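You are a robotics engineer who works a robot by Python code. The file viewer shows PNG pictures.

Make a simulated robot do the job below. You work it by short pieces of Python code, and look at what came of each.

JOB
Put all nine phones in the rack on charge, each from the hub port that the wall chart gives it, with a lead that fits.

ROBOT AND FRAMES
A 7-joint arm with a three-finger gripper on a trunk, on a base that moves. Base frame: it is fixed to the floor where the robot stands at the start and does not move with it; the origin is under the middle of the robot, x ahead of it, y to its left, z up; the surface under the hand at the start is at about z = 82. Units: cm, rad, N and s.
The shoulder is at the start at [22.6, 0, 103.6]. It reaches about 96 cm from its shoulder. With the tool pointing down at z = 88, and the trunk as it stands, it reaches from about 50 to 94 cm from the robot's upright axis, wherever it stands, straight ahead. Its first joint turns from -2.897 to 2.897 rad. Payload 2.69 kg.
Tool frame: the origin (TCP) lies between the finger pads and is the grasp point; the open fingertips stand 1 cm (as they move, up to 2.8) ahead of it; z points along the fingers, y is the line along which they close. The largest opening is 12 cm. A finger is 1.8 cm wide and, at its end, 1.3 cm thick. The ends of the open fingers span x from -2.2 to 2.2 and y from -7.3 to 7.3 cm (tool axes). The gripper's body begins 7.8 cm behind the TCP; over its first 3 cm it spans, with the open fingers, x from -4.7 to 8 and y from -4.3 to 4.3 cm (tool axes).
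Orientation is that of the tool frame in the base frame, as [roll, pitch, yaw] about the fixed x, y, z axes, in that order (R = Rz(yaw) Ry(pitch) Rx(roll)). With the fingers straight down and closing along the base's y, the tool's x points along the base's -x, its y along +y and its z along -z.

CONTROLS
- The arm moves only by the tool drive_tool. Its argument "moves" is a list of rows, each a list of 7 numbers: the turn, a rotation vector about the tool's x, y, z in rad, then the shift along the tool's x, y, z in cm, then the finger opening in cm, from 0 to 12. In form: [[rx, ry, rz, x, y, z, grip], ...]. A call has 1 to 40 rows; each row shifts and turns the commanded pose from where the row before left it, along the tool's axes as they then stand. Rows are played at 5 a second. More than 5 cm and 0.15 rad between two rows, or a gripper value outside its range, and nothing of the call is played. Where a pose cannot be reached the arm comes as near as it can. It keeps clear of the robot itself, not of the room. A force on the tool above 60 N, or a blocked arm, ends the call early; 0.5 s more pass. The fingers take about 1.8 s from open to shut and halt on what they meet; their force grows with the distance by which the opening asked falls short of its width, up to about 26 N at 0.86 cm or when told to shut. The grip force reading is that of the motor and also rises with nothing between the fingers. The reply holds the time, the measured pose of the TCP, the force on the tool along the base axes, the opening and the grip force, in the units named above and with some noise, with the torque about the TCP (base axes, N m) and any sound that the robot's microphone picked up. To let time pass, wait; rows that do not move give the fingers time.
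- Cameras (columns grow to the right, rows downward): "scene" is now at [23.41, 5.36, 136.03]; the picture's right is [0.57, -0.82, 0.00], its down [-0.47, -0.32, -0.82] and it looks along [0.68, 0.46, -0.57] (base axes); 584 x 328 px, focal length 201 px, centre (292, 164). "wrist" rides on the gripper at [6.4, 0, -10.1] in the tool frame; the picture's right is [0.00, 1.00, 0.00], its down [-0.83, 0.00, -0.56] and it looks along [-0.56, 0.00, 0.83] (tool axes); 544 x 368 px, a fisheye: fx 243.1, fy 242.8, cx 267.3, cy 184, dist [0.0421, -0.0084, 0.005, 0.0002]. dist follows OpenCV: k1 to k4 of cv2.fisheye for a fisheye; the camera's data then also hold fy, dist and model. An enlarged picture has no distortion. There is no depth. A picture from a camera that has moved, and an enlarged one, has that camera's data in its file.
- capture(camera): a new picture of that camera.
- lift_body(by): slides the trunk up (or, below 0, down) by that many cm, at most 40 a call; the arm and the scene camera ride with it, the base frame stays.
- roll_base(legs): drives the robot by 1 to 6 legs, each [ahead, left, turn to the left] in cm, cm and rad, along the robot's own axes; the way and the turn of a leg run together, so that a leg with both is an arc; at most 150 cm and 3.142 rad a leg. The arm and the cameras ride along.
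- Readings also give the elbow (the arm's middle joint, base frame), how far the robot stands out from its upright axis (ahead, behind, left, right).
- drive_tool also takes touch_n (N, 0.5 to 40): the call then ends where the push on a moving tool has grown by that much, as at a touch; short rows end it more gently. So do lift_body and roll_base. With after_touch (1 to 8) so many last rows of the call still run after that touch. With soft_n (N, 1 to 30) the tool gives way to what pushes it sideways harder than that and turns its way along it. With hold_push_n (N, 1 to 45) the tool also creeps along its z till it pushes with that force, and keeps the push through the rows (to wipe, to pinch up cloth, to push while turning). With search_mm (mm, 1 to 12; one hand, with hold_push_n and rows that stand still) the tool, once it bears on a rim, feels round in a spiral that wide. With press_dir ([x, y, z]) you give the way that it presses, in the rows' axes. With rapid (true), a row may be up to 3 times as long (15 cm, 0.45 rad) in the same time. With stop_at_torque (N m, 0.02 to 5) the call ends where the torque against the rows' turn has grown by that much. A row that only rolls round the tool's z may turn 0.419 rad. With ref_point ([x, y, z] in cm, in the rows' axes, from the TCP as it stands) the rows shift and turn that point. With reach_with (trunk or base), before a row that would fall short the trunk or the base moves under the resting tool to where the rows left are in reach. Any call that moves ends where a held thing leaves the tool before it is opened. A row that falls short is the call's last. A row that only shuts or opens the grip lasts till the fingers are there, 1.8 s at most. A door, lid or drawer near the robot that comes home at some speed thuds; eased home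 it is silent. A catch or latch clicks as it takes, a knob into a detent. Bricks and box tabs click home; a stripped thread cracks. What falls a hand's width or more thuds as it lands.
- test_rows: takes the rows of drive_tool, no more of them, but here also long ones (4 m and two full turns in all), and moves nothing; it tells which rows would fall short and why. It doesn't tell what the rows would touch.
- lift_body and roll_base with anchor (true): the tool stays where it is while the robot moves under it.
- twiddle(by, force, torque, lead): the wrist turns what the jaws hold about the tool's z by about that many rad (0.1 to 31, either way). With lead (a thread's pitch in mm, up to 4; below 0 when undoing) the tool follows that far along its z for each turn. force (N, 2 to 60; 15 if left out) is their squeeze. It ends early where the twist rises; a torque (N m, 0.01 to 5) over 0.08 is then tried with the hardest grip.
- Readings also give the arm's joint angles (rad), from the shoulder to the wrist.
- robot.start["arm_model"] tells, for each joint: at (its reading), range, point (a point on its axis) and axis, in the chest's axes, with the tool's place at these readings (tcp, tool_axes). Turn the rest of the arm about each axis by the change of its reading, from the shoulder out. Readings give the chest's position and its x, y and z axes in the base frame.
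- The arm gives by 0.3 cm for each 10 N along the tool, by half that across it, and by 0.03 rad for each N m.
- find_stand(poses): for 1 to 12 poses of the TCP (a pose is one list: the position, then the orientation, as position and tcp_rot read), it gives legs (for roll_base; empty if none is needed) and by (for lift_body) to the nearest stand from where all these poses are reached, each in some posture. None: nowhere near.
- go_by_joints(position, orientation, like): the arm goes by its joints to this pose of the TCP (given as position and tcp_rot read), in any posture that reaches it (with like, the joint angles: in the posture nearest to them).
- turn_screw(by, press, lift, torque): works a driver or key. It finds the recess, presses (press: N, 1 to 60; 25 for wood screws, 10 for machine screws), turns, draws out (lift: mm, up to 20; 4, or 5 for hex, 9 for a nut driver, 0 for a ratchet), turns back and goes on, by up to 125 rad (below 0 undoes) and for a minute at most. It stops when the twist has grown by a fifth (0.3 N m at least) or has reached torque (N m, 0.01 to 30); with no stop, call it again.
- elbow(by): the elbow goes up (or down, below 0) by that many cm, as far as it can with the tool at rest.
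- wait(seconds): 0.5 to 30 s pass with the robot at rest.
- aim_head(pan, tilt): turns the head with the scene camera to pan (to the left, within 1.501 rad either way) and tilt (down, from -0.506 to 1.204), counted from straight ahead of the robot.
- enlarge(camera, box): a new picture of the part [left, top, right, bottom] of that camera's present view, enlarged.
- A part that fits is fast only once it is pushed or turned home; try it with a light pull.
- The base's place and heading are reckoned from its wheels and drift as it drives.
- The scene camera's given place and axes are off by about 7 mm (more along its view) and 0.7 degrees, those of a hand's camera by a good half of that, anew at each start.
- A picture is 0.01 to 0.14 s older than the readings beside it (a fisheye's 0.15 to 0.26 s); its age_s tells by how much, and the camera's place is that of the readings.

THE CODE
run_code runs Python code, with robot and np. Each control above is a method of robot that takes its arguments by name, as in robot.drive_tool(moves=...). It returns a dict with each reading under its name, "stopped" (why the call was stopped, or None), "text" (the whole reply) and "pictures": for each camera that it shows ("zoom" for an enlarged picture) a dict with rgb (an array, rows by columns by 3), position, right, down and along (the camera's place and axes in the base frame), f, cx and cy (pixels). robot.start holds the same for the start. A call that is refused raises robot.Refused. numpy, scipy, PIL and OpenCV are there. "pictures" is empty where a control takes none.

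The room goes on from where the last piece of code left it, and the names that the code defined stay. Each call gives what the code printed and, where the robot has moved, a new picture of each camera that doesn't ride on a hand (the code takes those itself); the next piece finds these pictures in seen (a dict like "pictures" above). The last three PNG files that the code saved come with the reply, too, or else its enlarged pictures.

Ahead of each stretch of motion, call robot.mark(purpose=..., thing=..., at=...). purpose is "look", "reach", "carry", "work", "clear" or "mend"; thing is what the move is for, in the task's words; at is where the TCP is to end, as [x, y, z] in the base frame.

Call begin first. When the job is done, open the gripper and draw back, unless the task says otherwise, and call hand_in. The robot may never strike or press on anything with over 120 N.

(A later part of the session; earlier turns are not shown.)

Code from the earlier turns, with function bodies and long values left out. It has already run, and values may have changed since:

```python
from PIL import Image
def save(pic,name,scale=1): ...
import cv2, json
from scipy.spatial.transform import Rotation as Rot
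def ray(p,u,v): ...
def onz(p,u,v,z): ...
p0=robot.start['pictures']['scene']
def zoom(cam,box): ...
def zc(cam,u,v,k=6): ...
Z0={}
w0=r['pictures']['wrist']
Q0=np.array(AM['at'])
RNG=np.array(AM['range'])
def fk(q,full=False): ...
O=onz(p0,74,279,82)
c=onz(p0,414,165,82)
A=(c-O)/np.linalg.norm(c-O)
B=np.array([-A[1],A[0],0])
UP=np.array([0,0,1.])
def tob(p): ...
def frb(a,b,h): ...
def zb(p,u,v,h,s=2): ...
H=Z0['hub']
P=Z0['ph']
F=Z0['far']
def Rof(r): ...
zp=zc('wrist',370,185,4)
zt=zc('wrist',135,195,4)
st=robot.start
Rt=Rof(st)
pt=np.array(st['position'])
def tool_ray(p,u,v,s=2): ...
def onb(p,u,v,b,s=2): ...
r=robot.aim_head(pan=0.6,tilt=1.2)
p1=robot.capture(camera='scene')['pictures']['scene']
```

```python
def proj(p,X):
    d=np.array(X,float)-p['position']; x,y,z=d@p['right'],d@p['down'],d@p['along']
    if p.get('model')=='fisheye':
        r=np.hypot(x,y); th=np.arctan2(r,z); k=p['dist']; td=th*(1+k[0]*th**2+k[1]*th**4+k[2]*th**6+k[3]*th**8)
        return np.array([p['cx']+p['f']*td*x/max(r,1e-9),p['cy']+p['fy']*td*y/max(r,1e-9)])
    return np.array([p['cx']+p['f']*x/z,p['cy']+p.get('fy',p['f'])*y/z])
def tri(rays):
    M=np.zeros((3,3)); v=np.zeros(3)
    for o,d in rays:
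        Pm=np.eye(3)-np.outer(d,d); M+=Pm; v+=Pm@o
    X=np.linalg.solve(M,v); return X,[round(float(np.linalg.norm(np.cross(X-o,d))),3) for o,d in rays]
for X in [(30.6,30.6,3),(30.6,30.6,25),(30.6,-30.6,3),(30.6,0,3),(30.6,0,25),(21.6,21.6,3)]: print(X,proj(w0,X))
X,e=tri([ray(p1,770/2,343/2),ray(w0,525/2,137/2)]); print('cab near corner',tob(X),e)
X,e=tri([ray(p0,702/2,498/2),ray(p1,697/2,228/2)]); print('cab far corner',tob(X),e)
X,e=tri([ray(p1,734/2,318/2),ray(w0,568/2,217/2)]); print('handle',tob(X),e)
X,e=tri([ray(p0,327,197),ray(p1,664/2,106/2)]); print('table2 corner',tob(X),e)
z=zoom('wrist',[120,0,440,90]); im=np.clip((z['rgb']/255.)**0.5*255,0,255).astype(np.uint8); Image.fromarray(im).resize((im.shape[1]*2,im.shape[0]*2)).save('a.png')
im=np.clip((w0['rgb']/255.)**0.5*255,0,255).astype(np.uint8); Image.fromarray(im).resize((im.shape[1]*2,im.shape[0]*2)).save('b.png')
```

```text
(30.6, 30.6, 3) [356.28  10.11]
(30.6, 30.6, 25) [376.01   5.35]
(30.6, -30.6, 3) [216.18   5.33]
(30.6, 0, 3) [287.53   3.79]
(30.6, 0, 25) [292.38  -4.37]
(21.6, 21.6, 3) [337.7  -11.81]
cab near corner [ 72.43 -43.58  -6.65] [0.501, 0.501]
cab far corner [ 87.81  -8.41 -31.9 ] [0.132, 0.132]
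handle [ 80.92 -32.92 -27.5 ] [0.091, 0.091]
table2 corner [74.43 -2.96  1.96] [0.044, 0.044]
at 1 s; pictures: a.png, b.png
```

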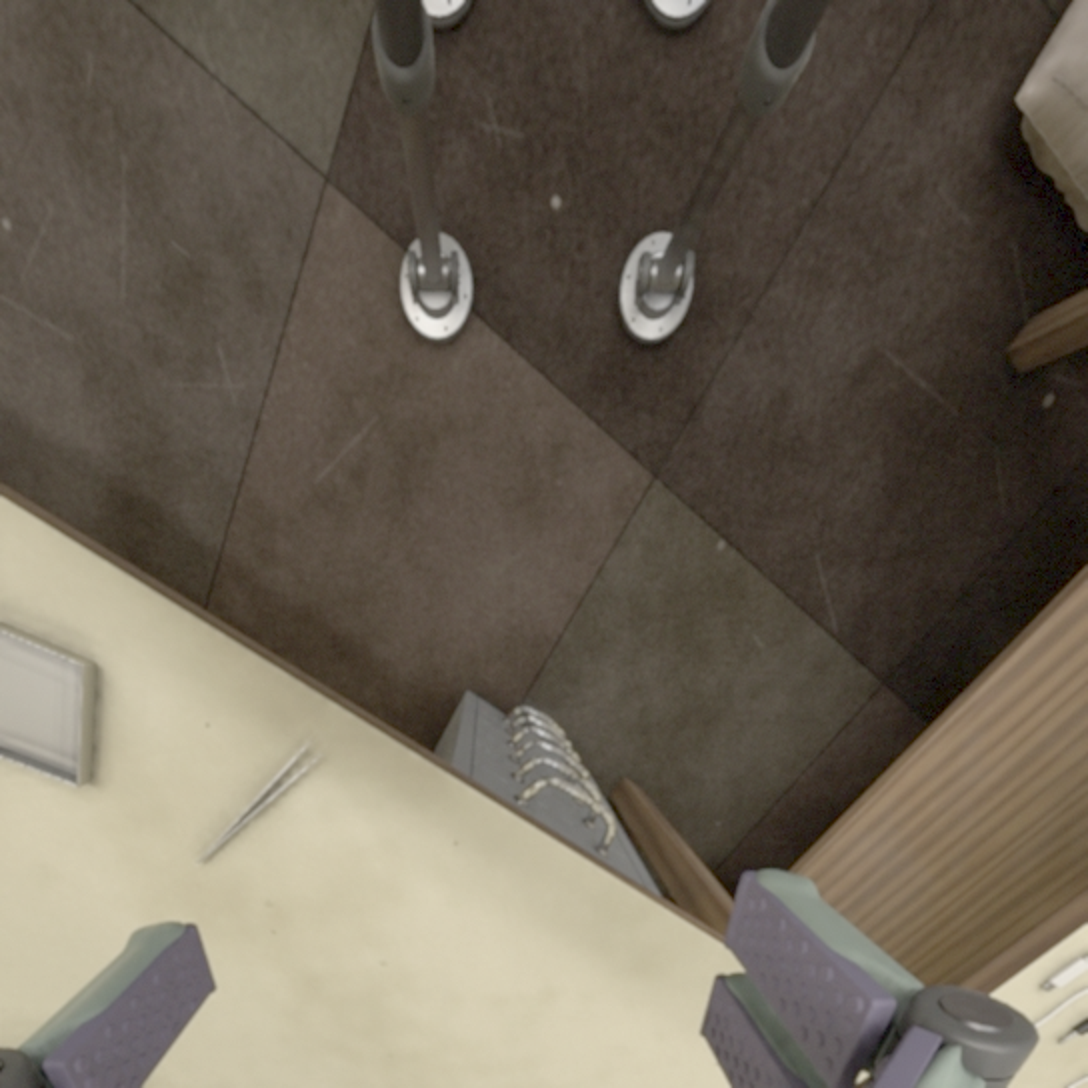

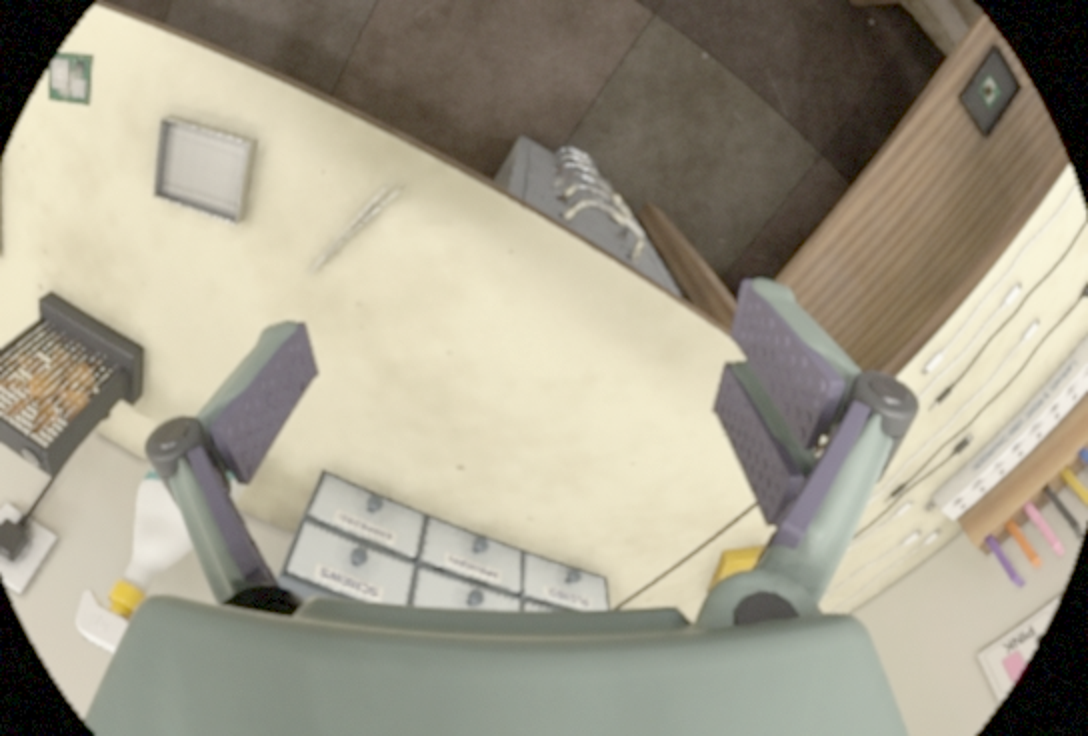

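```python
for u,v in [(436,340),(655,342),(436,287),(655,287),(440,25),(678,25)]: print(onz(z,u/2,v/2,0))
print('bench leg',tob(onz(z,1020/2,362/2,0)),'table2 leg',tob(onz(z,625/2,782/2,0)),'cab',tob(onz(z,468/2,692/2,3)))
from scipy.optimize import least_squares
def rz(t): return Rot.from_euler('z',t).as_matrix()
def chest_of(base):  # base=(x,y,heading,z)
    return np.array([base[0],base[1],0])+rz(base[2])@np.array([12.5,0,0])+np.array([0,0,base[3]]), rz(base[2])
def ik(p,R,base,q0,w=0.02):
    c,Rc=chest_of(base); pl=Rc.T@(np.array(p)-c); Rl=Rc.T@R
    def f(q):
        pp,RR=fk(q); return np.r_[pp-pl,20*Rot.from_matrix(RR@Rl.T).as_rotvec(),w*(q-q0)]
    s=least_squares(f,np.clip(q0,RNG[:,0]+.02,RNG[:,1]-.02),bounds=(RNG[:,0]+.01,RNG[:,1]-.01))
    return s.x,np.linalg.norm(s.fun[:6])
def Rpick(e):   # tool vertical, plug tip direction e is the tool's -x
    x=-np.array(e,float); x/=np.linalg.norm(x); zt=-UP; return np.c_[x,np.cross(zt,x),zt]
def Rins(d,el):  # tool points along horizontal d, el below level; camera on top
    zt=np.cos(el)*d-np.sin(el)*UP; x=np.sin(el)*d+np.cos(el)*UP; return np.c_[x,np.cross(zt,x),zt]
def stand(a,b,rel,zc=103.6):
    p=frb(a,b,0); return (p[0],p[1],np.arctan2(B[1],B[0])+rel,zc)
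tests={'W1':(frb(26,2.7,2.8),Rpick(-A)),'K1':(frb(28,8.8,2.8),Rpick(-A)),'W2':(frb(90,5.4,2.8),Rpick(A)),'W3':(frb(90,16.4,2.8),Rpick(A)),'W4':(frb(118,23.7,2.8),Rpick(A)),'W6':(frb(82,39.3,2.8),Rpick(-A)),
 'loose':(frb(100,30,2.8),Rpick(A)),'C2':(frb(52,5.6,2.8),Rpick(-A))}
for el in (0.2,0.7):
  for n,(a,b,h) in dict(h1=(43,31.2,5.5),h9=(74,31.2,5.5),red=(43,42,17.5),pur=(74,42,18.5)).items():
    R=Rins(-A,el); tests[n+'_%.1f'%el]=(frb(a,b,h)-2.4*R[:,2],R)
for s in [(41,-37,-0.5),(42,-34,-0.6),(40,-38,-0.7)]:
    print(s,tob(np.r_[chest_of(stand(*s))[0]+chest_of(stand(*s))[1]@[10,0,0]]))
    for n,(p,R) in tests.items():
        q,e=ik(p,R,stand(*s),Q0); c,Rc=chest_of(stand(*s)); print('  ',n,q,round(e,2),'elbow',tob(c+Rc@fk(q,True)[2][3]))
```

```text
[ 15.9  -15.34   0.  ]
[15.99 15.69  0.  ]
[ 10.93 -15.13  -0.  ]
[10.83 14.81  0.  ]
[ -9.34 -13.8    0.  ]
[-9.42 14.01  0.  ]
bench leg [  3.26   4.74 -82.  ] table2 leg [ 78.78  -5.87 -82.  ] cab [ 80.98 -41.24 -79.  ]
(41, -37, -0.5) [ 51.79 -17.25  21.6 ]
   W1 [-0.21  1.67 -1.45  2.39 -1.42  1.58 -2.61] 0.0 elbow [58.76 18.02 25.54]
   K1 [-0.08  1.65 -1.46  2.31 -1.44  1.6  -2.82] 0.0 elbow [63.22 16.91 24.78]
   W2 [ 1.54  1.63 -1.48  2.01 -1.48  1.63 -1.6 ] 0.0 elbow [ 85.39 -30.41  24.05]
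   W3 [ 1.23  1.64 -1.5   1.77 -1.49  1.62 -1.53] 0.0 elbow [ 87.78 -19.64  24.2 ]
   W4 [ 0.61  1.6  -1.22  0.2  -1.92  1.52 -2.5 ] 3.66 elbow [82.49  1.73 23.79]
   W6 [ 0.59  2.15 -2.56  1.44 -2.85 -0.67 -2.56] 13.65 elbow [78.9  -0.79 38.98]
   loose [ 0.76  1.63 -1.53  0.92 -1.55  1.64 -1.91] 0.0 elbow [84.84 -2.76 23.9 ]
   C2 [ 0.53  1.38 -1.3   2.56 -1.33  2.   -2.99] 5.5 elbow [80.47  4.03 15.86]
   h1_0.2 [ 0.72  1.23 -1.56  1.72 -0.59  1.11 -1.4 ] 0.0 elbow [82.37 -2.16  9.55]
   h9_0.2 [ 0.67  1.26 -1.26  0.82 -0.65  1.97 -1.64] 0.0 elbow [82.41 -0.7  11.78]
   red_0.2 [ 0.4   1.41 -1.33  1.3  -0.5   1.27 -1.3 ] 0.0 elbow [77.67  7.54 16.73]
   pur_0.2 [ 0.35  1.64 -1.8   0.31 -0.    2.   -1.7 ] 2.78 elbow [76.41  9.19 23.2 ]
   h1_0.7 [ 0.64  1.56 -1.55  1.82 -0.84  1.08 -1.07] 0.0 elbow [82.93  1.13 21.42]
   h9_0.7 [ 0.78  1.47 -1.39  1.16 -0.86  1.76 -1.57] 0.0 elbow [85.19 -3.73 18.52]
   red_0.7 [ 0.34  1.69 -1.38  1.3  -0.74  1.36 -1.09] 0.0 elbow [75.97  9.21 26.43]
   pur_0.7 [ 0.22  1.84 -2.26  0.25 -0.01  2.   -1.84] 1.14 elbow [73.03 11.05 29.07]
(42, -34, -0.6) [ 54.7  -15.43  21.6 ]
   W1 [-0.42  1.68 -1.46  2.35 -1.42  1.57 -2.53] 0.0 elbow [57.55 20.39 25.78]
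   K1 [-0.29  1.66 -1.47  2.28 -1.44  1.59 -2.74] 0.0 elbow [62.46 19.73 25.08]
   W2 [ 1.5   1.64 -1.48  2.12 -1.46  1.62 -1.55] 0.0 elbow [ 87.42 -30.62  24.32]
   W3 [ 1.19  1.64 -1.5   1.89 -1.48  1.61 -1.46] 0.0 elbow [ 90.5  -19.72  24.49]
   W4 [ 0.51  1.61 -1.31  0.2  -1.82  1.6  -2.49] 1.44 elbow [85.41  3.55 23.93]
   W6 [ 0.48  2.15 -2.56  1.47 -2.85 -0.71 -2.53] 13.78 elbow [81.65  1.3  38.98]
   loose [ 0.76  1.63 -1.53  1.15 -1.53  1.63 -1.78] 0.0 elbow [89.07 -4.4  23.93]
   C2 [ 0.37  1.34 -1.29  2.56 -1.31  2.   -2.99] 4.69 elbow [81.83  7.42 14.49]
   h1_0.2 [ 0.63  1.24 -1.59  1.82 -0.61  1.01 -1.37] 0.0 elbow [85.5  -0.67  9.69]
   h9_0.2 [ 0.69  1.25 -1.36  1.07 -0.58  1.83 -1.6 ] 0.0 elbow [86.88 -2.73 11.03]
   red_0.2 [ 0.33  1.42 -1.37  1.43 -0.48  1.16 -1.29] 0.0 elbow [81.29  8.67 17.02]
   pur_0.2 [ 0.27  1.65 -1.79  0.41 -0.    2.   -1.69] 0.66 elbow [79.87 10.48 23.54]
   h1_0.7 [ 0.53  1.6  -1.57  1.91 -0.84  0.99 -1.01] 0.0 elbow [85.71  3.18 22.51]
   h9_0.7 [ 0.76  1.48 -1.44  1.34 -0.82  1.67 -1.51] 0.0 elbow [89.07 -4.49 18.77]
   red_0.7 [ 0.26  1.72 -1.41  1.41 -0.72  1.27 -1.04] 0.0 elbow [79.25 10.5  27.36]
   pur_0.7 [ 0.29  1.67 -1.22  0.61 -0.89  1.97 -1.54] 0.0 elbow [80.34  9.66 26.24]
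(40, -38, -0.7) [ 54.49 -20.79  21.6 ]
   W1 [-0.45  1.66 -1.47  2.26 -1.44  1.59 -2.7 ] 0.0 elbow [60.09 14.76 25.21]
   K1 [-0.34  1.65 -1.48  2.17 -1.45  1.61 -2.9 ] 0.0 elbow [63.75 14.04 24.67]
   W2 [ 1.25  1.65 -1.49  2.02 -1.47  1.61 -1.5 ] 0.0 elbow [ 89.15 -30.72  24.57]
   W3 [ 0.94  1.64 -1.51  1.75 -1.49  1.62 -1.46] 0.0 elbow [ 90.54 -19.72  24.45]
   W4 [ 0.35  1.61 -1.3   0.2  -1.84  1.53 -2.44] 3.46 elbow [84.07 -0.08 23.81]
   W6 [ 0.31  2.15 -2.56  1.42 -2.85 -0.64 -2.5 ] 13.69 elbow [80.33 -2.39 38.98]
   loose [ 0.46  1.63 -1.54  0.86 -1.55  1.64 -1.87] 0.0 elbow [86.07 -3.3  23.92]
   C2 [ 0.27  1.36 -1.3   2.56 -1.44  2.   -2.99] 4.01 elbow [81.68  2.09 14.84]
   h1_0.2 [ 0.39  1.22 -1.51  1.61 -0.61  1.1  -1.39] 0.0 elbow [82.87 -1.94  9.44]
   h9_0.2 [ 0.37  1.27 -1.23  0.75 -0.66  1.93 -1.65] 0.0 elbow [83.39 -1.19 12.16]
   red_0.2 [ 0.07  1.42 -1.29  1.15 -0.53  1.29 -1.32] 0.0 elbow [76.84  7.28 17.  ]
   pur_0.2 [ 0.03  1.57 -1.22  0.2  -0.54  2.   -1.62] 3.47 elbow [76.12  8.18 22.73]
   h1_0.7 [ 0.31  1.54 -1.53  1.71 -0.87  1.09 -1.05] 0.0 elbow [83.13  1.29 20.78]
   h9_0.7 [ 0.48  1.47 -1.39  1.09 -0.87  1.73 -1.55] 0.0 elbow [86.41 -4.02 18.66]
   red_0.7 [-0.    1.67 -1.36  1.13 -0.79  1.4  -1.1 ] 0.0 elbow [74.75  8.85 25.99]
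   pur_0.7 [-0.04  1.73 -1.24  0.2  -0.99  2.   -1.71] 2.09 elbow [73.63  9.14 28.41]
at 1 s; pictures: none, as the robot has not moved
```

```python
S=stand(41.5,-35.5,-0.55); print(S)
def arc_leg(cur,tgt):
    th=tgt[2]-cur[2]; d=(rz(-cur[2])@np.array([tgt[0]-cur[0],tgt[1]-cur[1],0]))[:2]
    V=np.eye(2) if abs(th)<1e-6 else np.array([[np.sin(th),-(1-np.cos(th))],[1-np.cos(th),np.sin(th)]])/th
    return [*map(float,np.linalg.solve(V,d)),float(th)]
leg=arc_leg([0.1,0.08,-0.001],S); print(leg)
robot.mark(purpose='reach',thing='the stand in front of the hub and the leads',at=list(map(float,frb(76,5.5,25))))
r=robot.roll_base(legs=[leg]); print(r['text'])
r=robot.aim_head(pan=0.42,tilt=0.72); print(r['text'])
p2=robot.capture(camera='scene')['pictures']['scene']; save(p2,'a.png',2)
w2=robot.capture(camera='wrist')['pictures']['wrist']; save(w2,'b.png',2)
```

```text
(np.float64(29.520747541596005), np.float64(14.185595246628122), np.float64(0.473981871131681), 103.6)
[32.20861001357647, 6.8844495496573375, 0.474981871131681]
time: 3.9
position: [80.71, 31.47, 107.07]
tcp_rot: [-3.141, 0.001, -2.657]
wrist_force: [0.7, 0.0, 0.1]
torque: [0.02, 0.01, 0.01]
opening: 11.99
grip_force: 0.1
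joint angles: [1.421, 1.881, -0.923, 2.112, -0.937, 1.913, -2.232]
elbow: [71.95, -0.7, 116.45]
trunk travel left (down, up): [-61.3, 0.0]
robot x, y, heading: [29.41, 14.4, 0.484]
stands out: [58.2, 30.6, 30.6, 40.1]
chest position: [41.04, 20.09, 103.6]
chest axes: [[0.8853, 0.465, -0.0003], [-0.465, 0.8853, 0.0], [0.0003, 0.0001, 1.0]]
head pan, tilt: [0.6, 1.201]
time: 5.2
position: [80.72, 31.49, 107.09]
tcp_rot: [-3.141, 0.001, -2.657]
wrist_force: [0.1, 0.3, -0.3]
torque: [0.03, -0.03, -0.01]
opening: 11.99
grip_force: 0.1
joint angles: [1.421, 1.881, -0.923, 2.112, -0.937, 1.913, -2.232]
elbow: [72.08, -0.61, 116.67]
trunk travel left (down, up): [-61.3, 0.0]
robot x, y, heading: [29.45, 14.43, 0.484]
stands out: [58.1, 30.6, 30.6, 40.1]
chest position: [41.05, 20.11, 103.61]
chest axes: [[0.8852, 0.4652, 0.0], [-0.4652, 0.8852, 0.0], [0.0, 0.0, 1.0]]
head pan, tilt: [0.421, 0.723]
at 5 s; pictures: scene, a.png, b.png
```

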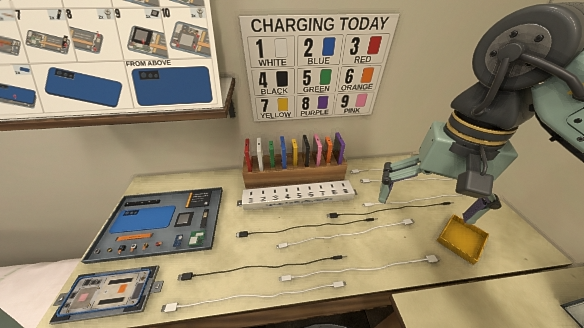

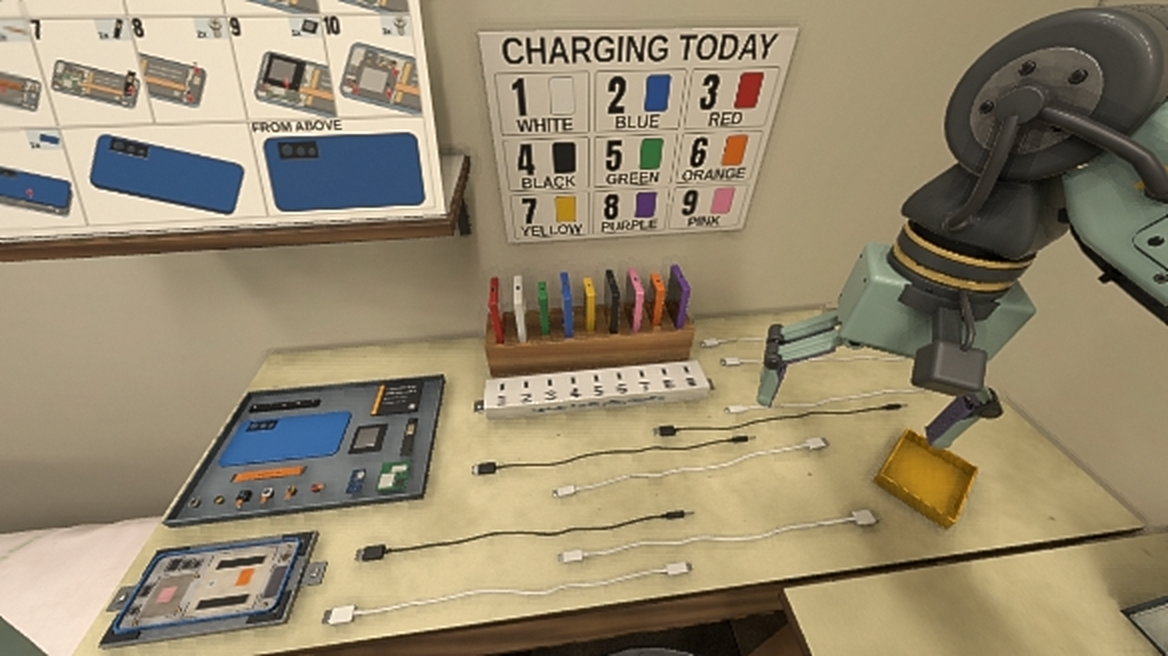

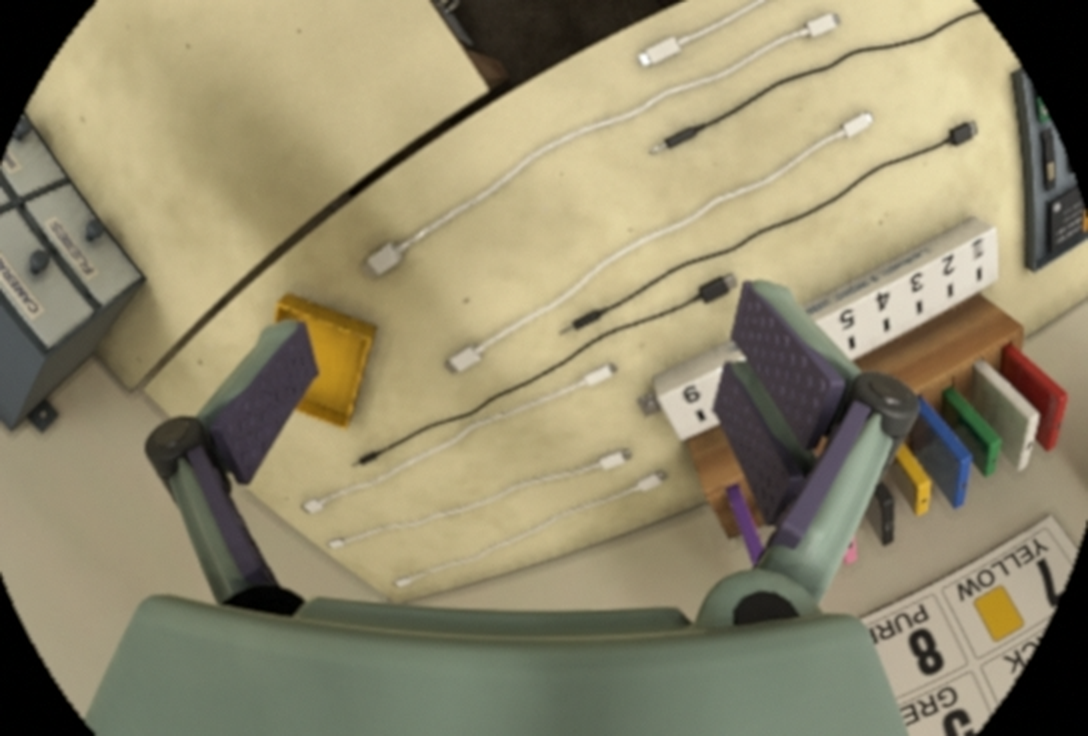

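```python
R2=r
Z2={}
Z2['ph']=zc('scene',294,152,5); save(Z2['ph'],'a.png',2)
Z2['hub']=zc('scene',297,190,4.5); save(Z2['hub'],'b.png',2)
Z2['wr']=zoom('scene',[330,0,584,230]); 
print(Z2['wr']['rgb'].shape)
im=cv2.resize(Z2['wr']['rgb'],None,fx=3,fy=3,interpolation=cv2.INTER_CUBIC)
c=np.array(r['chest position']); Rc=np.array(r['chest axes']).T
p,Rt_,pts,axs=fk(np.array(r['joint angles']),True)
W=c+Rc@pts[5]; ax6=Rc@axs[5]; Rtool=Rof(r); tcp=np.array(r['position'])
print(W,tcp-23.5*Rtool[:,2],ax6)
def draw(im,pic,P,s,col,closed=True):
    uv=np.array([(proj(pic,X)+.5)*s-.5 for X in P]); cv2.polylines(im,[np.round(uv*16).astype(np.int32)],closed,col,1,cv2.LINE_AA,4)
def circ(c,n,rad):
    n=n/np.linalg.norm(n); u=np.cross(n,[0.3,0.1,1]); u/=np.linalg.norm(u); v=np.cross(n,u)
    return [c+rad*(np.cos(t)*u+np.sin(t)*v) for t in np.linspace(0,2*np.pi,60)]
for off,rad in [(3,5),(5,3)]: draw(im,Z2['wr'],circ(W+off*ax6,ax6,rad),3,(255,0,0))
draw(im,Z2['wr'],[W,W+8*ax6],3,(255,0,0))
for zz in (-7.8,-10.8): draw(im,Z2['wr'],[tcp+Rtool@np.array([x,y,zz]) for x,y in [(-4.7,-4.3),(-4.7,4.3),(4.7,4.3),(4.7,-4.3)]],3,(0,0,255))
draw(im,Z2['wr'],circ(tcp-15.5*Rtool[:,2],Rtool[:,2],4.5),3,(0,255,0))
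Image.fromarray(im).save('c.png')
```

```text
(328, 584, 3)
[ 80.76  31.52 130.66] [ 80.69  31.49 130.59] [-0.98  0.18  0.  ]
at 5 s; pictures: a.png, b.png, c.png
```

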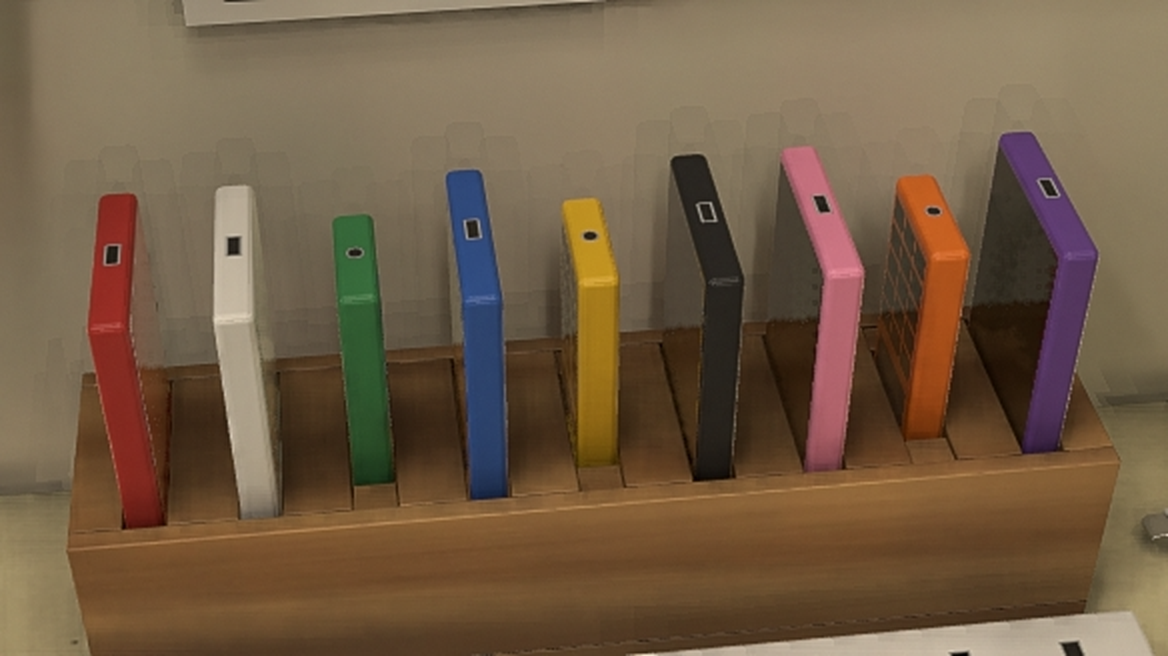

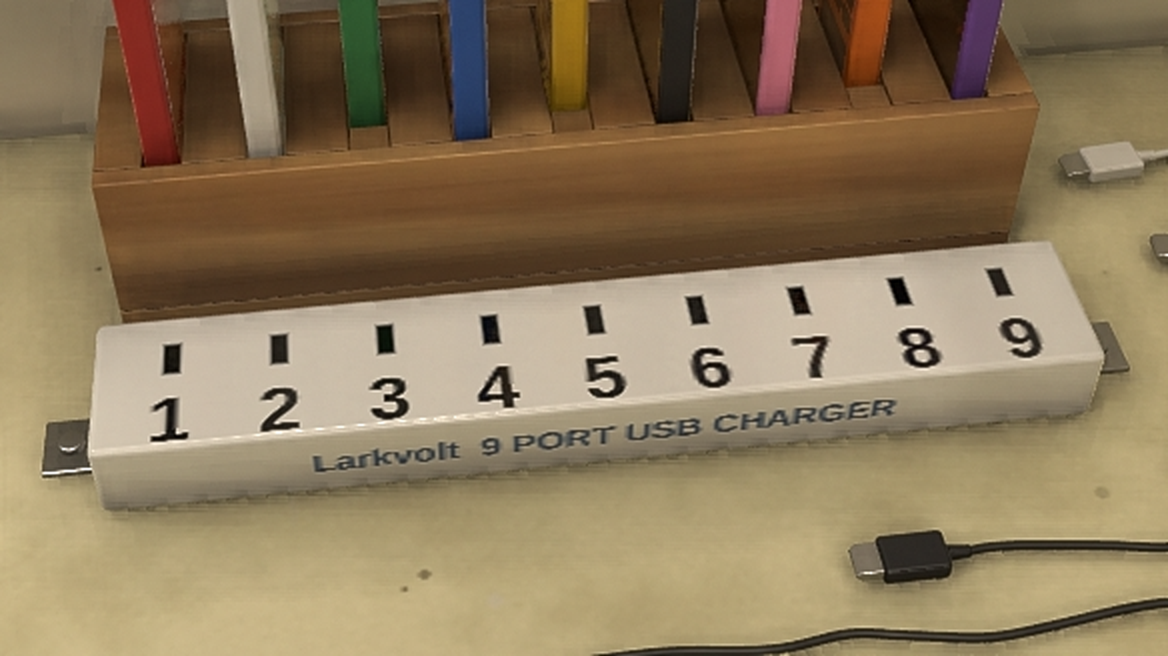

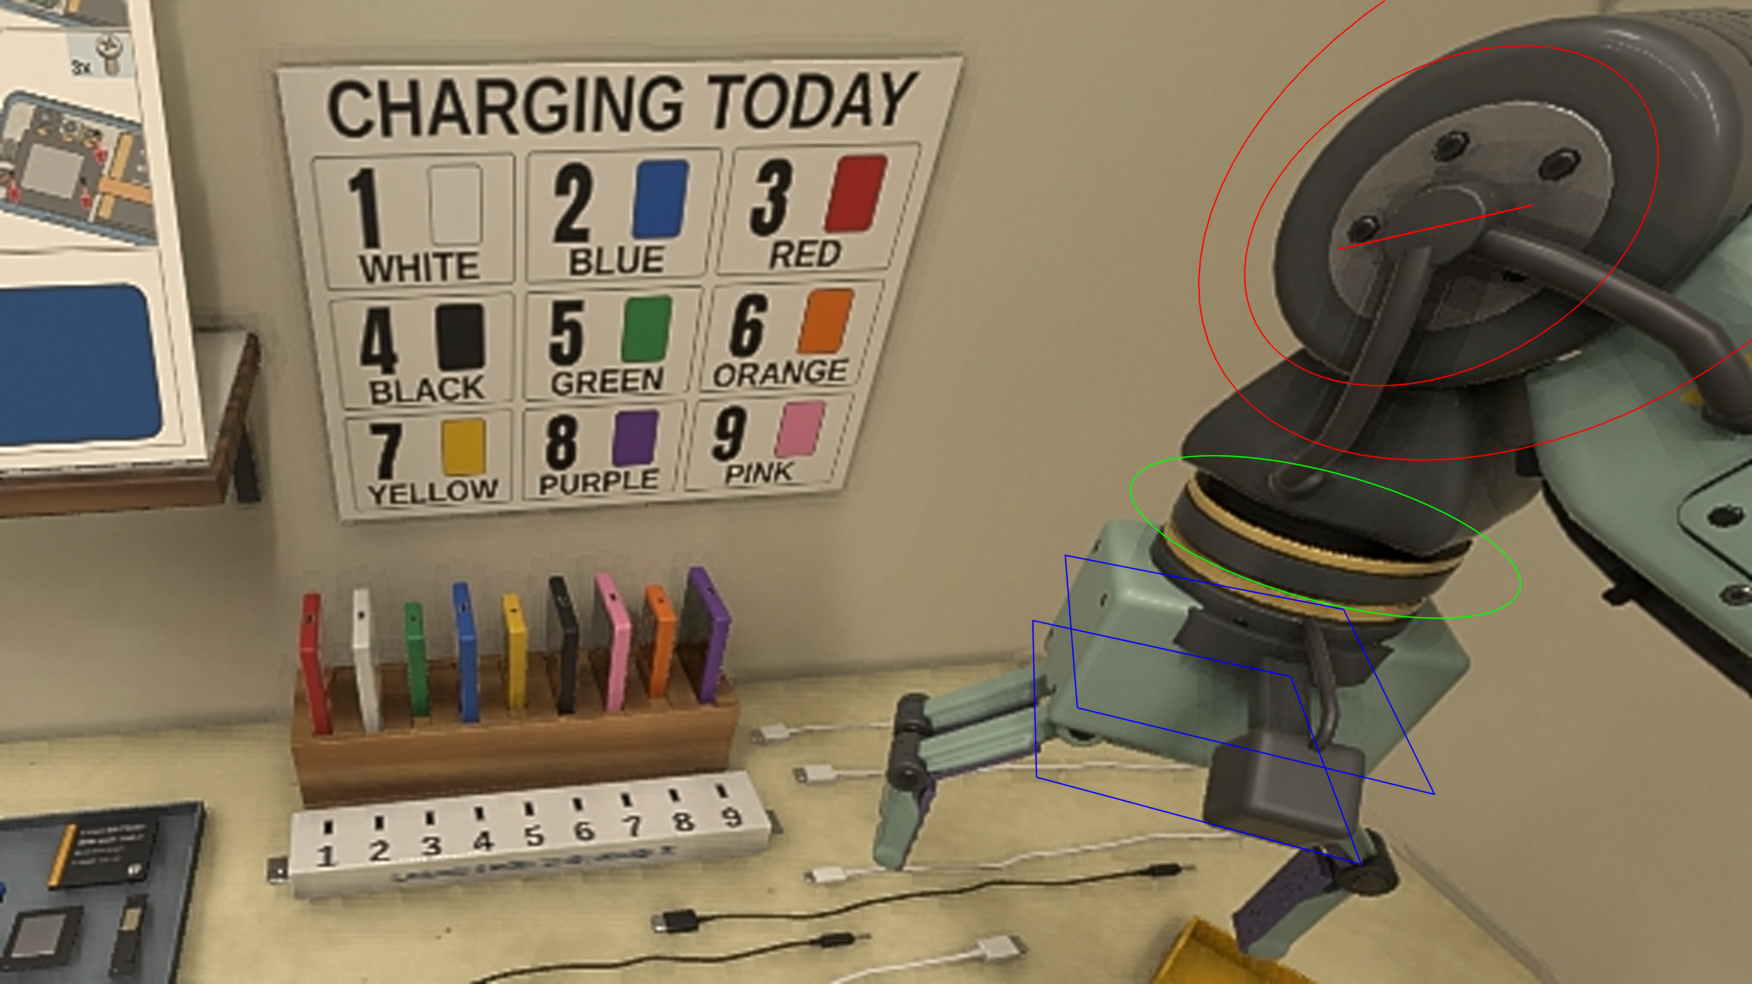

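```python
def wzoom(u,v,half):
    return zoom('wrist',[max(u-half,0),max(v-half,0),min(u+half,544),min(v+half,368)])
Wz={}
Wz['hub']=wzoom(455,152,45); Wz['ph']=wzoom(485,222,48); Wz['h9']=wzoom(345,215,45)
for n,k in zip('abc',Wz): save(Wz[k],n+'.png',2); print({kk:v for kk,v in Wz[k].items() if kk in('f','cx','cy')})
Rt=Rof(R2); print(Rt.T@(w2['position']-np.array(R2['position'])),Rt.T@w2['right'],Rt.T@w2['down'],Rt.T@w2['along'])
print(repr(w2['position']),w2['right'].tolist(),w2['down'].tolist(),w2['dist'].tolist())
r=robot.capture(camera='wrist'); print(r.keys()); print(r['text'])
```

```text
{'f': 736.8, 'cx': -482.5, 'cy': 414.4}
{'f': 525.3, 'cx': -429.9, 'cy': 131.3}
{'f': 1269.9, 'cx': -172.0, 'cy': 89.3}
[  6.38   0.01 -10.27] [ 0.  1. -0.] [-0.83  0.   -0.55] [-0.55  0.    0.83]
array([ 75.06,  28.53, 117.35]) [-0.4679, 0.8837, 0.0012] [0.7359, 0.3889, 0.5543] [0.0421, -0.0084, 0.005, 0.0002]
dict_keys(['stopped', 'text', 'taken', 'pictures'])
taken
at 5 s; pictures: a.png, b.png, c.png
```

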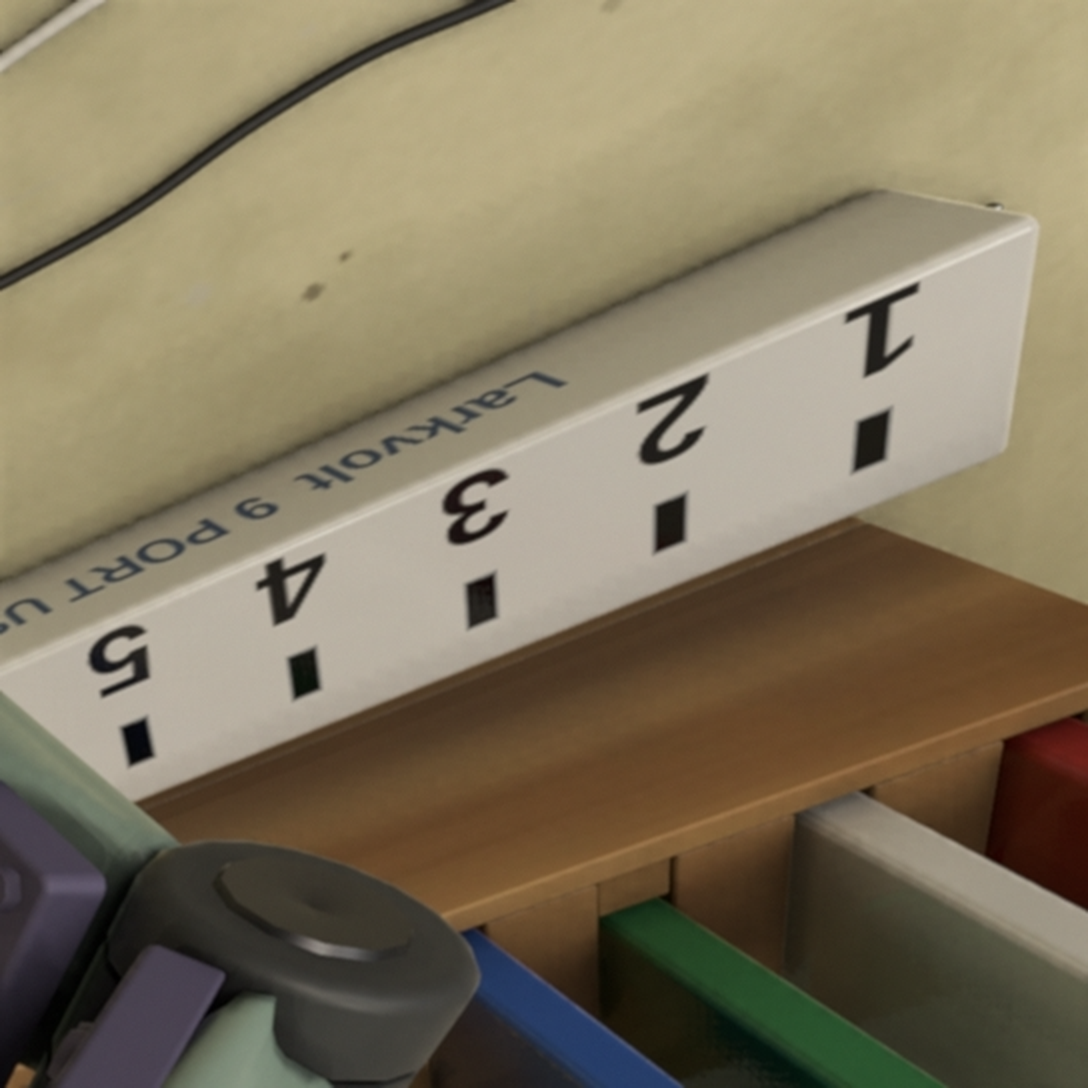

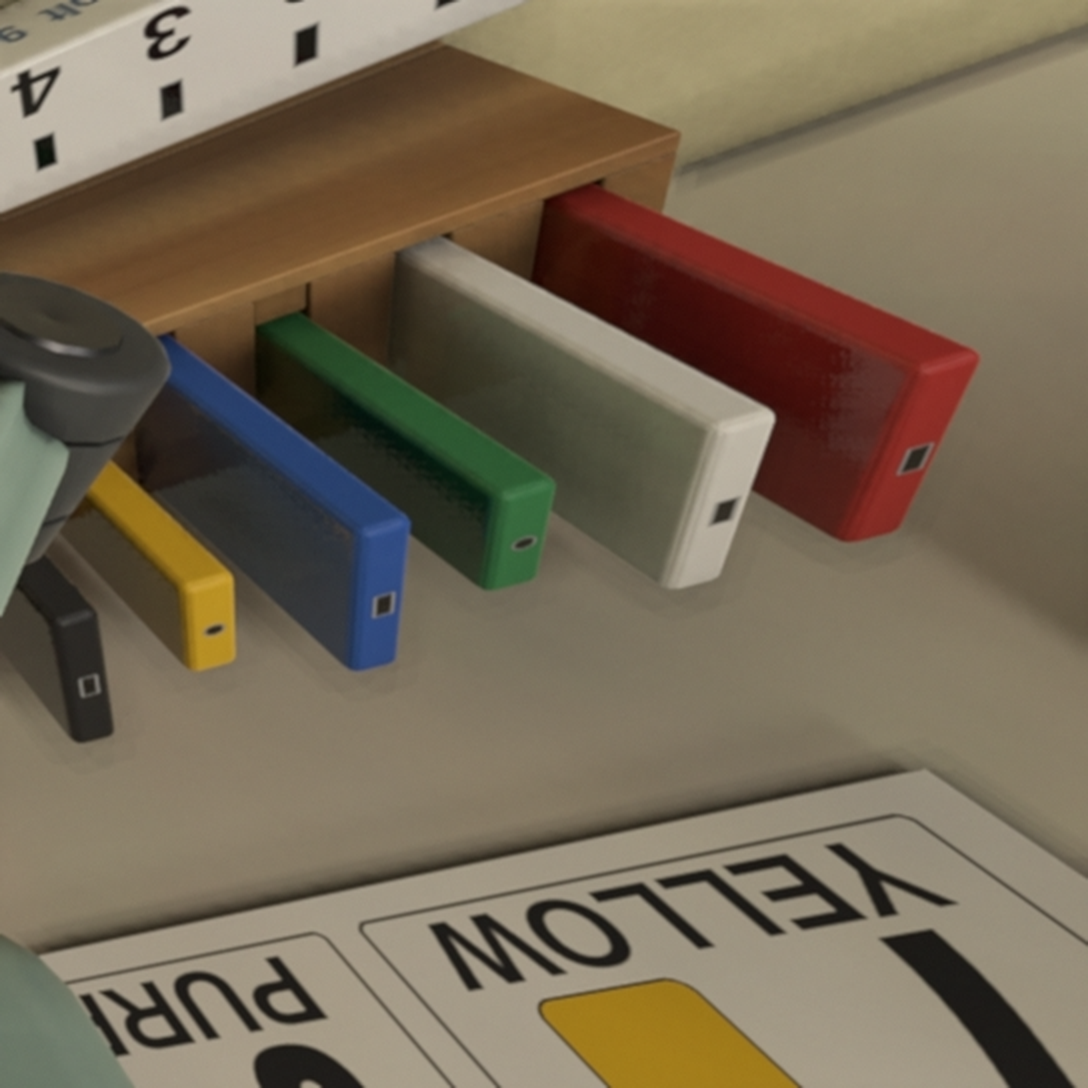

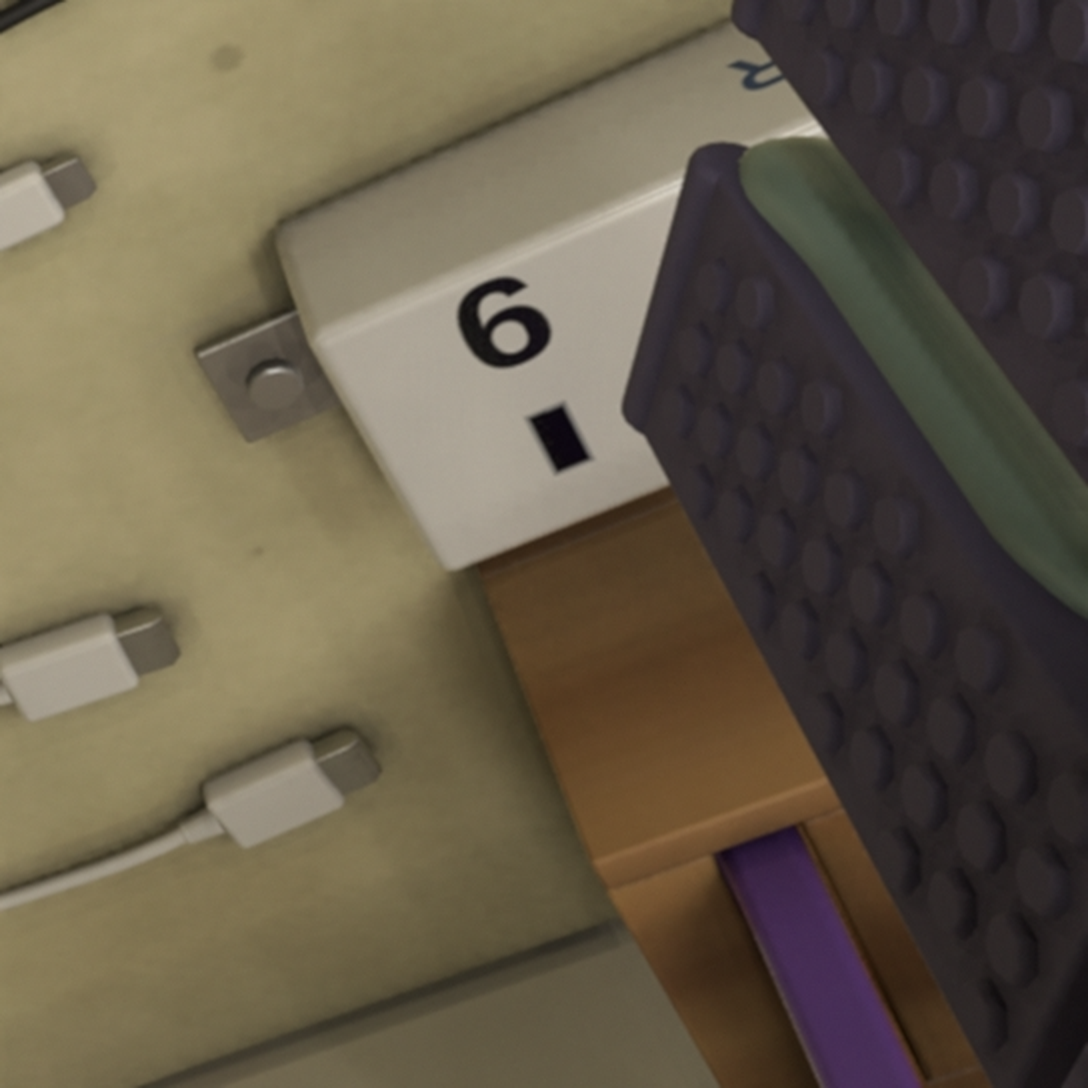

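```python
np.set_printoptions(precision=3)
for p in [w2]+list(Wz.values())+[robot.capture(camera='wrist')['pictures']['wrist'] for i in range(3)]: print(p['position'],p['along'].tolist())
print([w0['position'],zp['position'],z['position']])
for p in [p2]+list(Z2.values()): print(p['position'],p['along'].tolist())
for i in range(3):
    r=robot.wait(seconds=0.5); print(r['position'],r['tcp_rot'],r['wrist_force'],r['chest position'],r['joint angles'])
    p=robot.capture(camera='wrist')['pictures']['wrist']; print(p['position'],p['along'].tolist(),Rof(r).T@(p['position']-np.array(r['position'])))
```

```text
[ 75.06  28.53 117.35] [0.4895, 0.2602, -0.8323]
[ 75.06  28.53 117.35] [0.4895, 0.2602, -0.8323]
[ 75.06  28.53 117.35] [0.4895, 0.2602, -0.8323]
[ 75.06  28.53 117.35] [0.4895, 0.2602, -0.8323]
[ 75.06  28.53 117.35] [0.4895, 0.2602, -0.8323]
[ 75.06  28.53 117.35] [0.4895, 0.2602, -0.8323]
[ 75.06  28.53 117.35] [0.4895, 0.2602, -0.8323]
[array([ 46.53,  -8.43, 117.32]), array([ 46.53,  -8.43, 117.32]), array([ 46.53,  -8.43, 117.31])]
[ 49.15  28.59 135.01] [0.4636, 0.5902, -0.6609]
[ 49.15  28.59 135.01] [0.4636, 0.5902, -0.6609]
[ 49.15  28.59 135.01] [0.4636, 0.5902, -0.6609]
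[ 49.15  28.59 135.01] [0.4636, 0.5902, -0.6609]
[80.72, 31.49, 107.09] [-3.141, 0.001, -2.657] [-0.2, 0.6, -0.3] [41.05, 20.11, 103.61] [1.421, 1.881, -0.923, 2.112, -0.937, 1.913, -2.232]
[ 75.06  28.53 117.34] [0.4895, 0.2603, -0.8323] [  6.377   0.011 -10.256]
[80.72, 31.49, 107.09] [-3.141, 0.001, -2.657] [0.2, 0.6, -0.1] [41.05, 20.11, 103.61] [1.421, 1.881, -0.923, 2.112, -0.937, 1.913, -2.232]
[ 75.06  28.53 117.34] [0.4895, 0.2603, -0.8323] [  6.377   0.011 -10.256]
[80.72, 31.49, 107.09] [-3.141, 0.001, -2.657] [0.4, -0.2, 0.0] [41.05, 20.11, 103.61] [1.421, 1.881, -0.923, 2.112, -0.937, 1.913, -2.232]
[ 75.06  28.53 117.35] [0.4895, 0.2603, -0.8323] [  6.377   0.011 -10.266]
at 7 s; pictures: scene
```

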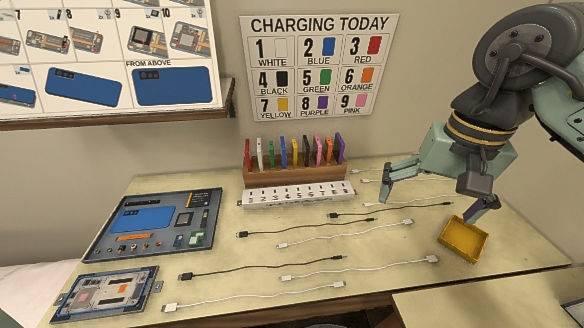

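```python
def blob(pic,u,v,s=2,rad=9,show=False):
    # centroid of the dark patch round (u,v) given in the s-times shown picture
    u=(u+.5)/s-.5; v=(v+.5)/s-.5
    k=4; x0=int(round(u))-rad; y0=int(round(v))-rad
    g=pic['rgb'].max(axis=2).astype(np.float32)
    pa=cv2.getRectSubPix(g,(2*rad+1,2*rad+1),(float(x0+rad),float(y0+rad)))
    pa=cv2.resize(pa,None,fx=k,fy=k,interpolation=cv2.INTER_CUBIC)
    cu,cv=int((u-x0+.5)*k),int((v-y0+.5)*k)
    lo=np.median(pa[cv-3:cv+4,cu-3:cu+4]); hi=np.percentile(pa,85)
    n,lab=cv2.connectedComponents((pa<(lo+hi)/2).astype(np.uint8),connectivity=4)
    ys,xs=np.nonzero(lab==lab[cv,cu])
    return np.array([(xs.mean()+.5)/k-.5+x0,(ys.mean()+.5)/k-.5+y0])
def px(u,v,s=2): return np.array([(u+.5)/s-.5,(v+.5)/s-.5])
OBS=[]  # (cam, pic, uv, name)
for i,(u,v) in enumerate([(172,359),(279,349),(386,339),(490,329),(595,319),(697,310),(798,300),(900,291),(999,282)]): OBS.append(('scene',Z2['hub'],blob(Z2['hub'],u,v,rad=12),'h%d'%(i+1)))
PH=['red','white','green','blue','yellow','black','pink','orange','purple']
for n,(u,v) in zip(PH,[(112,255),(233,246),(354,253),(473,229),(590,236),(707,212),(822,204),(934,211),(1048,187)]): OBS.append(('scene',Z2['ph'],px(u,v),n))
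for i,(u,v) in enumerate([(871,440),(671,523),(481,600),(304,673),(138,742)]): OBS.append(('wrist',Wz['hub'],blob(Wz['hub'],u,v,rad=22),'h%d'%(i+1)))
OBS.append(('wrist',Wz['h9'],blob(Wz['h9'],560,437,rad=24),'h9'))
for n,(u,v) in zip(PH,[(915,459),(724,510),(524,543),(384,604),(214,630),(89,685)]): OBS.append(('wrist',Wz['ph'],px(u,v),n))
for n,a,b in [('s1',(424,574),('hub',313,292)),('s2',(405,589),('hub',345,257)),('s3',(1102,493),('h9',227,58))]:
    OBS.append(('scene',Z2['hub'],px(*a),n)); OBS.append(('wrist',Wz[b[0]],px(*b[1:]),n))
def corr(pic,d):
    M=np.c_[pic['right'],pic['down'],pic['along']]; U,_,Vt=np.linalg.svd(M); M=U@Vt
    M2=M@Rot.from_rotvec(d[3:6]).as_matrix(); q=dict(pic); q['position']=pic['position']+M@d[:3]; q['right'],q['down'],q['along']=M2.T
    return q
# finger features, seen in zp, zt (tool frame, nominal mount)
def toolpic(pic):
    q=dict(pic); q['position']=np.array([6.4,0,-10.2]); al=np.array([-0.5553,0,0.8317]); q['along']=al; q['right']=np.array([0,1.,0]); q['down']=np.cross(al,[0,1.,0]); return q
print(Rof(R2).T@w2['along'],Rof(robot.start).T@w0['along'])
FO=[(zp,px(497,236),(1,1,1,0)),(zp,px(441,438),(1,-1,1,0)),(zp,px(848,590),(1,1,1,1)),(zp,px(738,830),(1,-1,1,1)),(zp,px(418,519),(-1,1,1,0)),(zp,px(373,682),(-1,-1,1,0)),(zp,px(695,928),(-1,1,1,1)),
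    (zt,px(765,324),(0,1,-1,0)),(zt,px(813,484),(0,-1,-1,0)),(zt,px(444,657),(0,1,-1,1)),(zt,px(545,835),(0,-1,-1,1))]
def fingerpt(f,k):
    xc,hw0,hw1,z0,z1=f; return np.array([k[0]*xc+k[1]*(hw1 if k[3] else hw0),6.0*k[2],z1 if k[3] else z0])
free=PH+['s1','s2','s3']
def unpack(x):
    dw,ds,f,hub=x[:6],x[6:12],x[12:17],x[17:22]; P={}
    a=np.array([np.cos(hub[3]),np.sin(hub[3]),0])
    for i in range(9): P['h%d'%(i+1)]=hub[:3]+(i-4)*hub[4]*a
    for i,n in enumerate(free): P[n]=x[22+3*i:25+3*i]
    return dw,ds,f,hub,P
def res(x):
    dw,ds,f,hub,P=unpack(x); r=[]
    for cam,pic,uv,n in OBS: r+=list((proj(corr(pic,dw if cam=='wrist' else ds),P[n])-uv)/0.5)
    for pic,uv,k in FO: r+=list((proj(corr(toolpic(pic),dw),fingerpt(f,k))-uv)/3)
    r+=list(dw[:3]/0.3)+list(dw[3:]/0.005)+list(ds[:3]/0.5)+list(ds[3:]/0.008)+[(f[3]-1)/0.1]
    r+=[(P['s1'][2]-P['s3'][2])/.02,(P['s1'][2]-P['s2'][2])/.02]
    a=np.array([np.cos(hub[3]),np.sin(hub[3]),0]); b=np.array([-a[1],a[0],0])
    bs=np.array([P[n]@b for n in PH]); r+=list((bs-bs.mean())/0.1)
    return np.array(r)
x0=np.r_[np.zeros(12),1.3,.9,.9,1,-3.6,frb(58.5,31.2,3),-0.547,3.85,np.concatenate([frb(43+3.85*i,42,15) for i in range(9)]+[frb(50,22,0),frb(50,22,0),frb(75,22,0)])]
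sol=least_squares(res,x0); dw,ds,f,hub,PP=unpack(sol.x); print(sol.cost,dw,ds,f,hub,sep='\n')
print(np.round(sol.fun[:2*len(OBS)+2*len(FO)],1))
for n in PP: print(n,PP[n],tob(PP[n]))
```

```text
[-0.554  0.003  0.833] [-0.557  0.002  0.831]
16.352607641742424
[ 0.523 -0.327 -0.284  0.002 -0.004 -0.006]
[-0.048 -0.088  0.054 -0.004 -0.003  0.   ]
[ 1.274  0.881  0.866  1.007 -3.634]
[77.98  62.424 84.605 -0.543  3.851]
[-0.1  0.3 -0.2  0.2 -0.1  0.2 -0.   0.2 -0.   0.1  0.1  0.2  0.1  0.1  0.2  0.2  0.3  0.1  0.1 -0.7 -0.1  0.3  0.2 -0.3 -0.3  0.2  0.1 -0.2 -0.2  0.6 -0.
  0.  -0.   0.   0.   0.  -0.7  0.1 -0.2  0.1  0.3  0.2  0.5 -0.   0.7  0.2 -0.1  0.3 -0.1 -0.5  0.   0.2  0.1 -0.4 -0.1  0.3  0.1 -0.3 -0.   0.6  0.2 -0.1
  0.1 -0.1 -0.4 -0.5 -0.3 -0.3 -0.  -0.8 -0.1 -0.4  1.1 -0.6  1.2 -0.7 -0.4 -0.1 -1.1  0.8  1.3 -0.7  1.3 -0.8 -1.6  0.9 -1.  -0.7 -0.7 -1.1  0.8  0.4  0.3
  1.2]
h1 [64.795 70.388 84.605] [42.407 30.848  2.605]
h2 [68.091 68.397 84.605] [46.258 30.862  2.605]
h3 [71.387 66.406 84.605] [50.109 30.875  2.605]
h4 [74.683 64.415 84.605] [53.96  30.888  2.605]
h5 [77.98  62.424 84.605] [57.81  30.902  2.605]
h6 [81.276 60.433 84.605] [61.661 30.915  2.605]
h7 [84.572 58.442 84.605] [65.512 30.929  2.605]
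h8 [87.869 56.451 84.605] [69.363 30.942  2.605]
h9 [91.165 54.46  84.605] [73.214 30.955  2.605]
red [69.83  78.67  97.124] [42.402 40.541 15.124]
white [73.111 76.698 97.094] [46.23  40.563 15.094]
green [76.418 74.734 96.478] [50.076 40.604 14.478]
blue [79.708 72.677 97.11 ] [53.956 40.558 15.11 ]
yellow [83.028 70.723 96.481] [57.807 40.616 14.481]
black [86.317 68.717 97.086] [61.66  40.612 15.086]
pink [89.615 66.729 97.096] [65.511 40.629 15.096]
orange [92.917 64.735 96.487] [69.368 40.642 14.487]
purple [96.177 62.766 97.128] [73.177 40.656 15.128]
s1 [67.959 59.34  81.193] [50.854 23.057 -0.807]
s2 [67.092 59.278 81.195] [50.146 22.553 -0.805]
s3 [89.103 47.088 81.192] [75.286 23.586 -0.808]
at 7 s; pictures: none, as the robot has not moved
```

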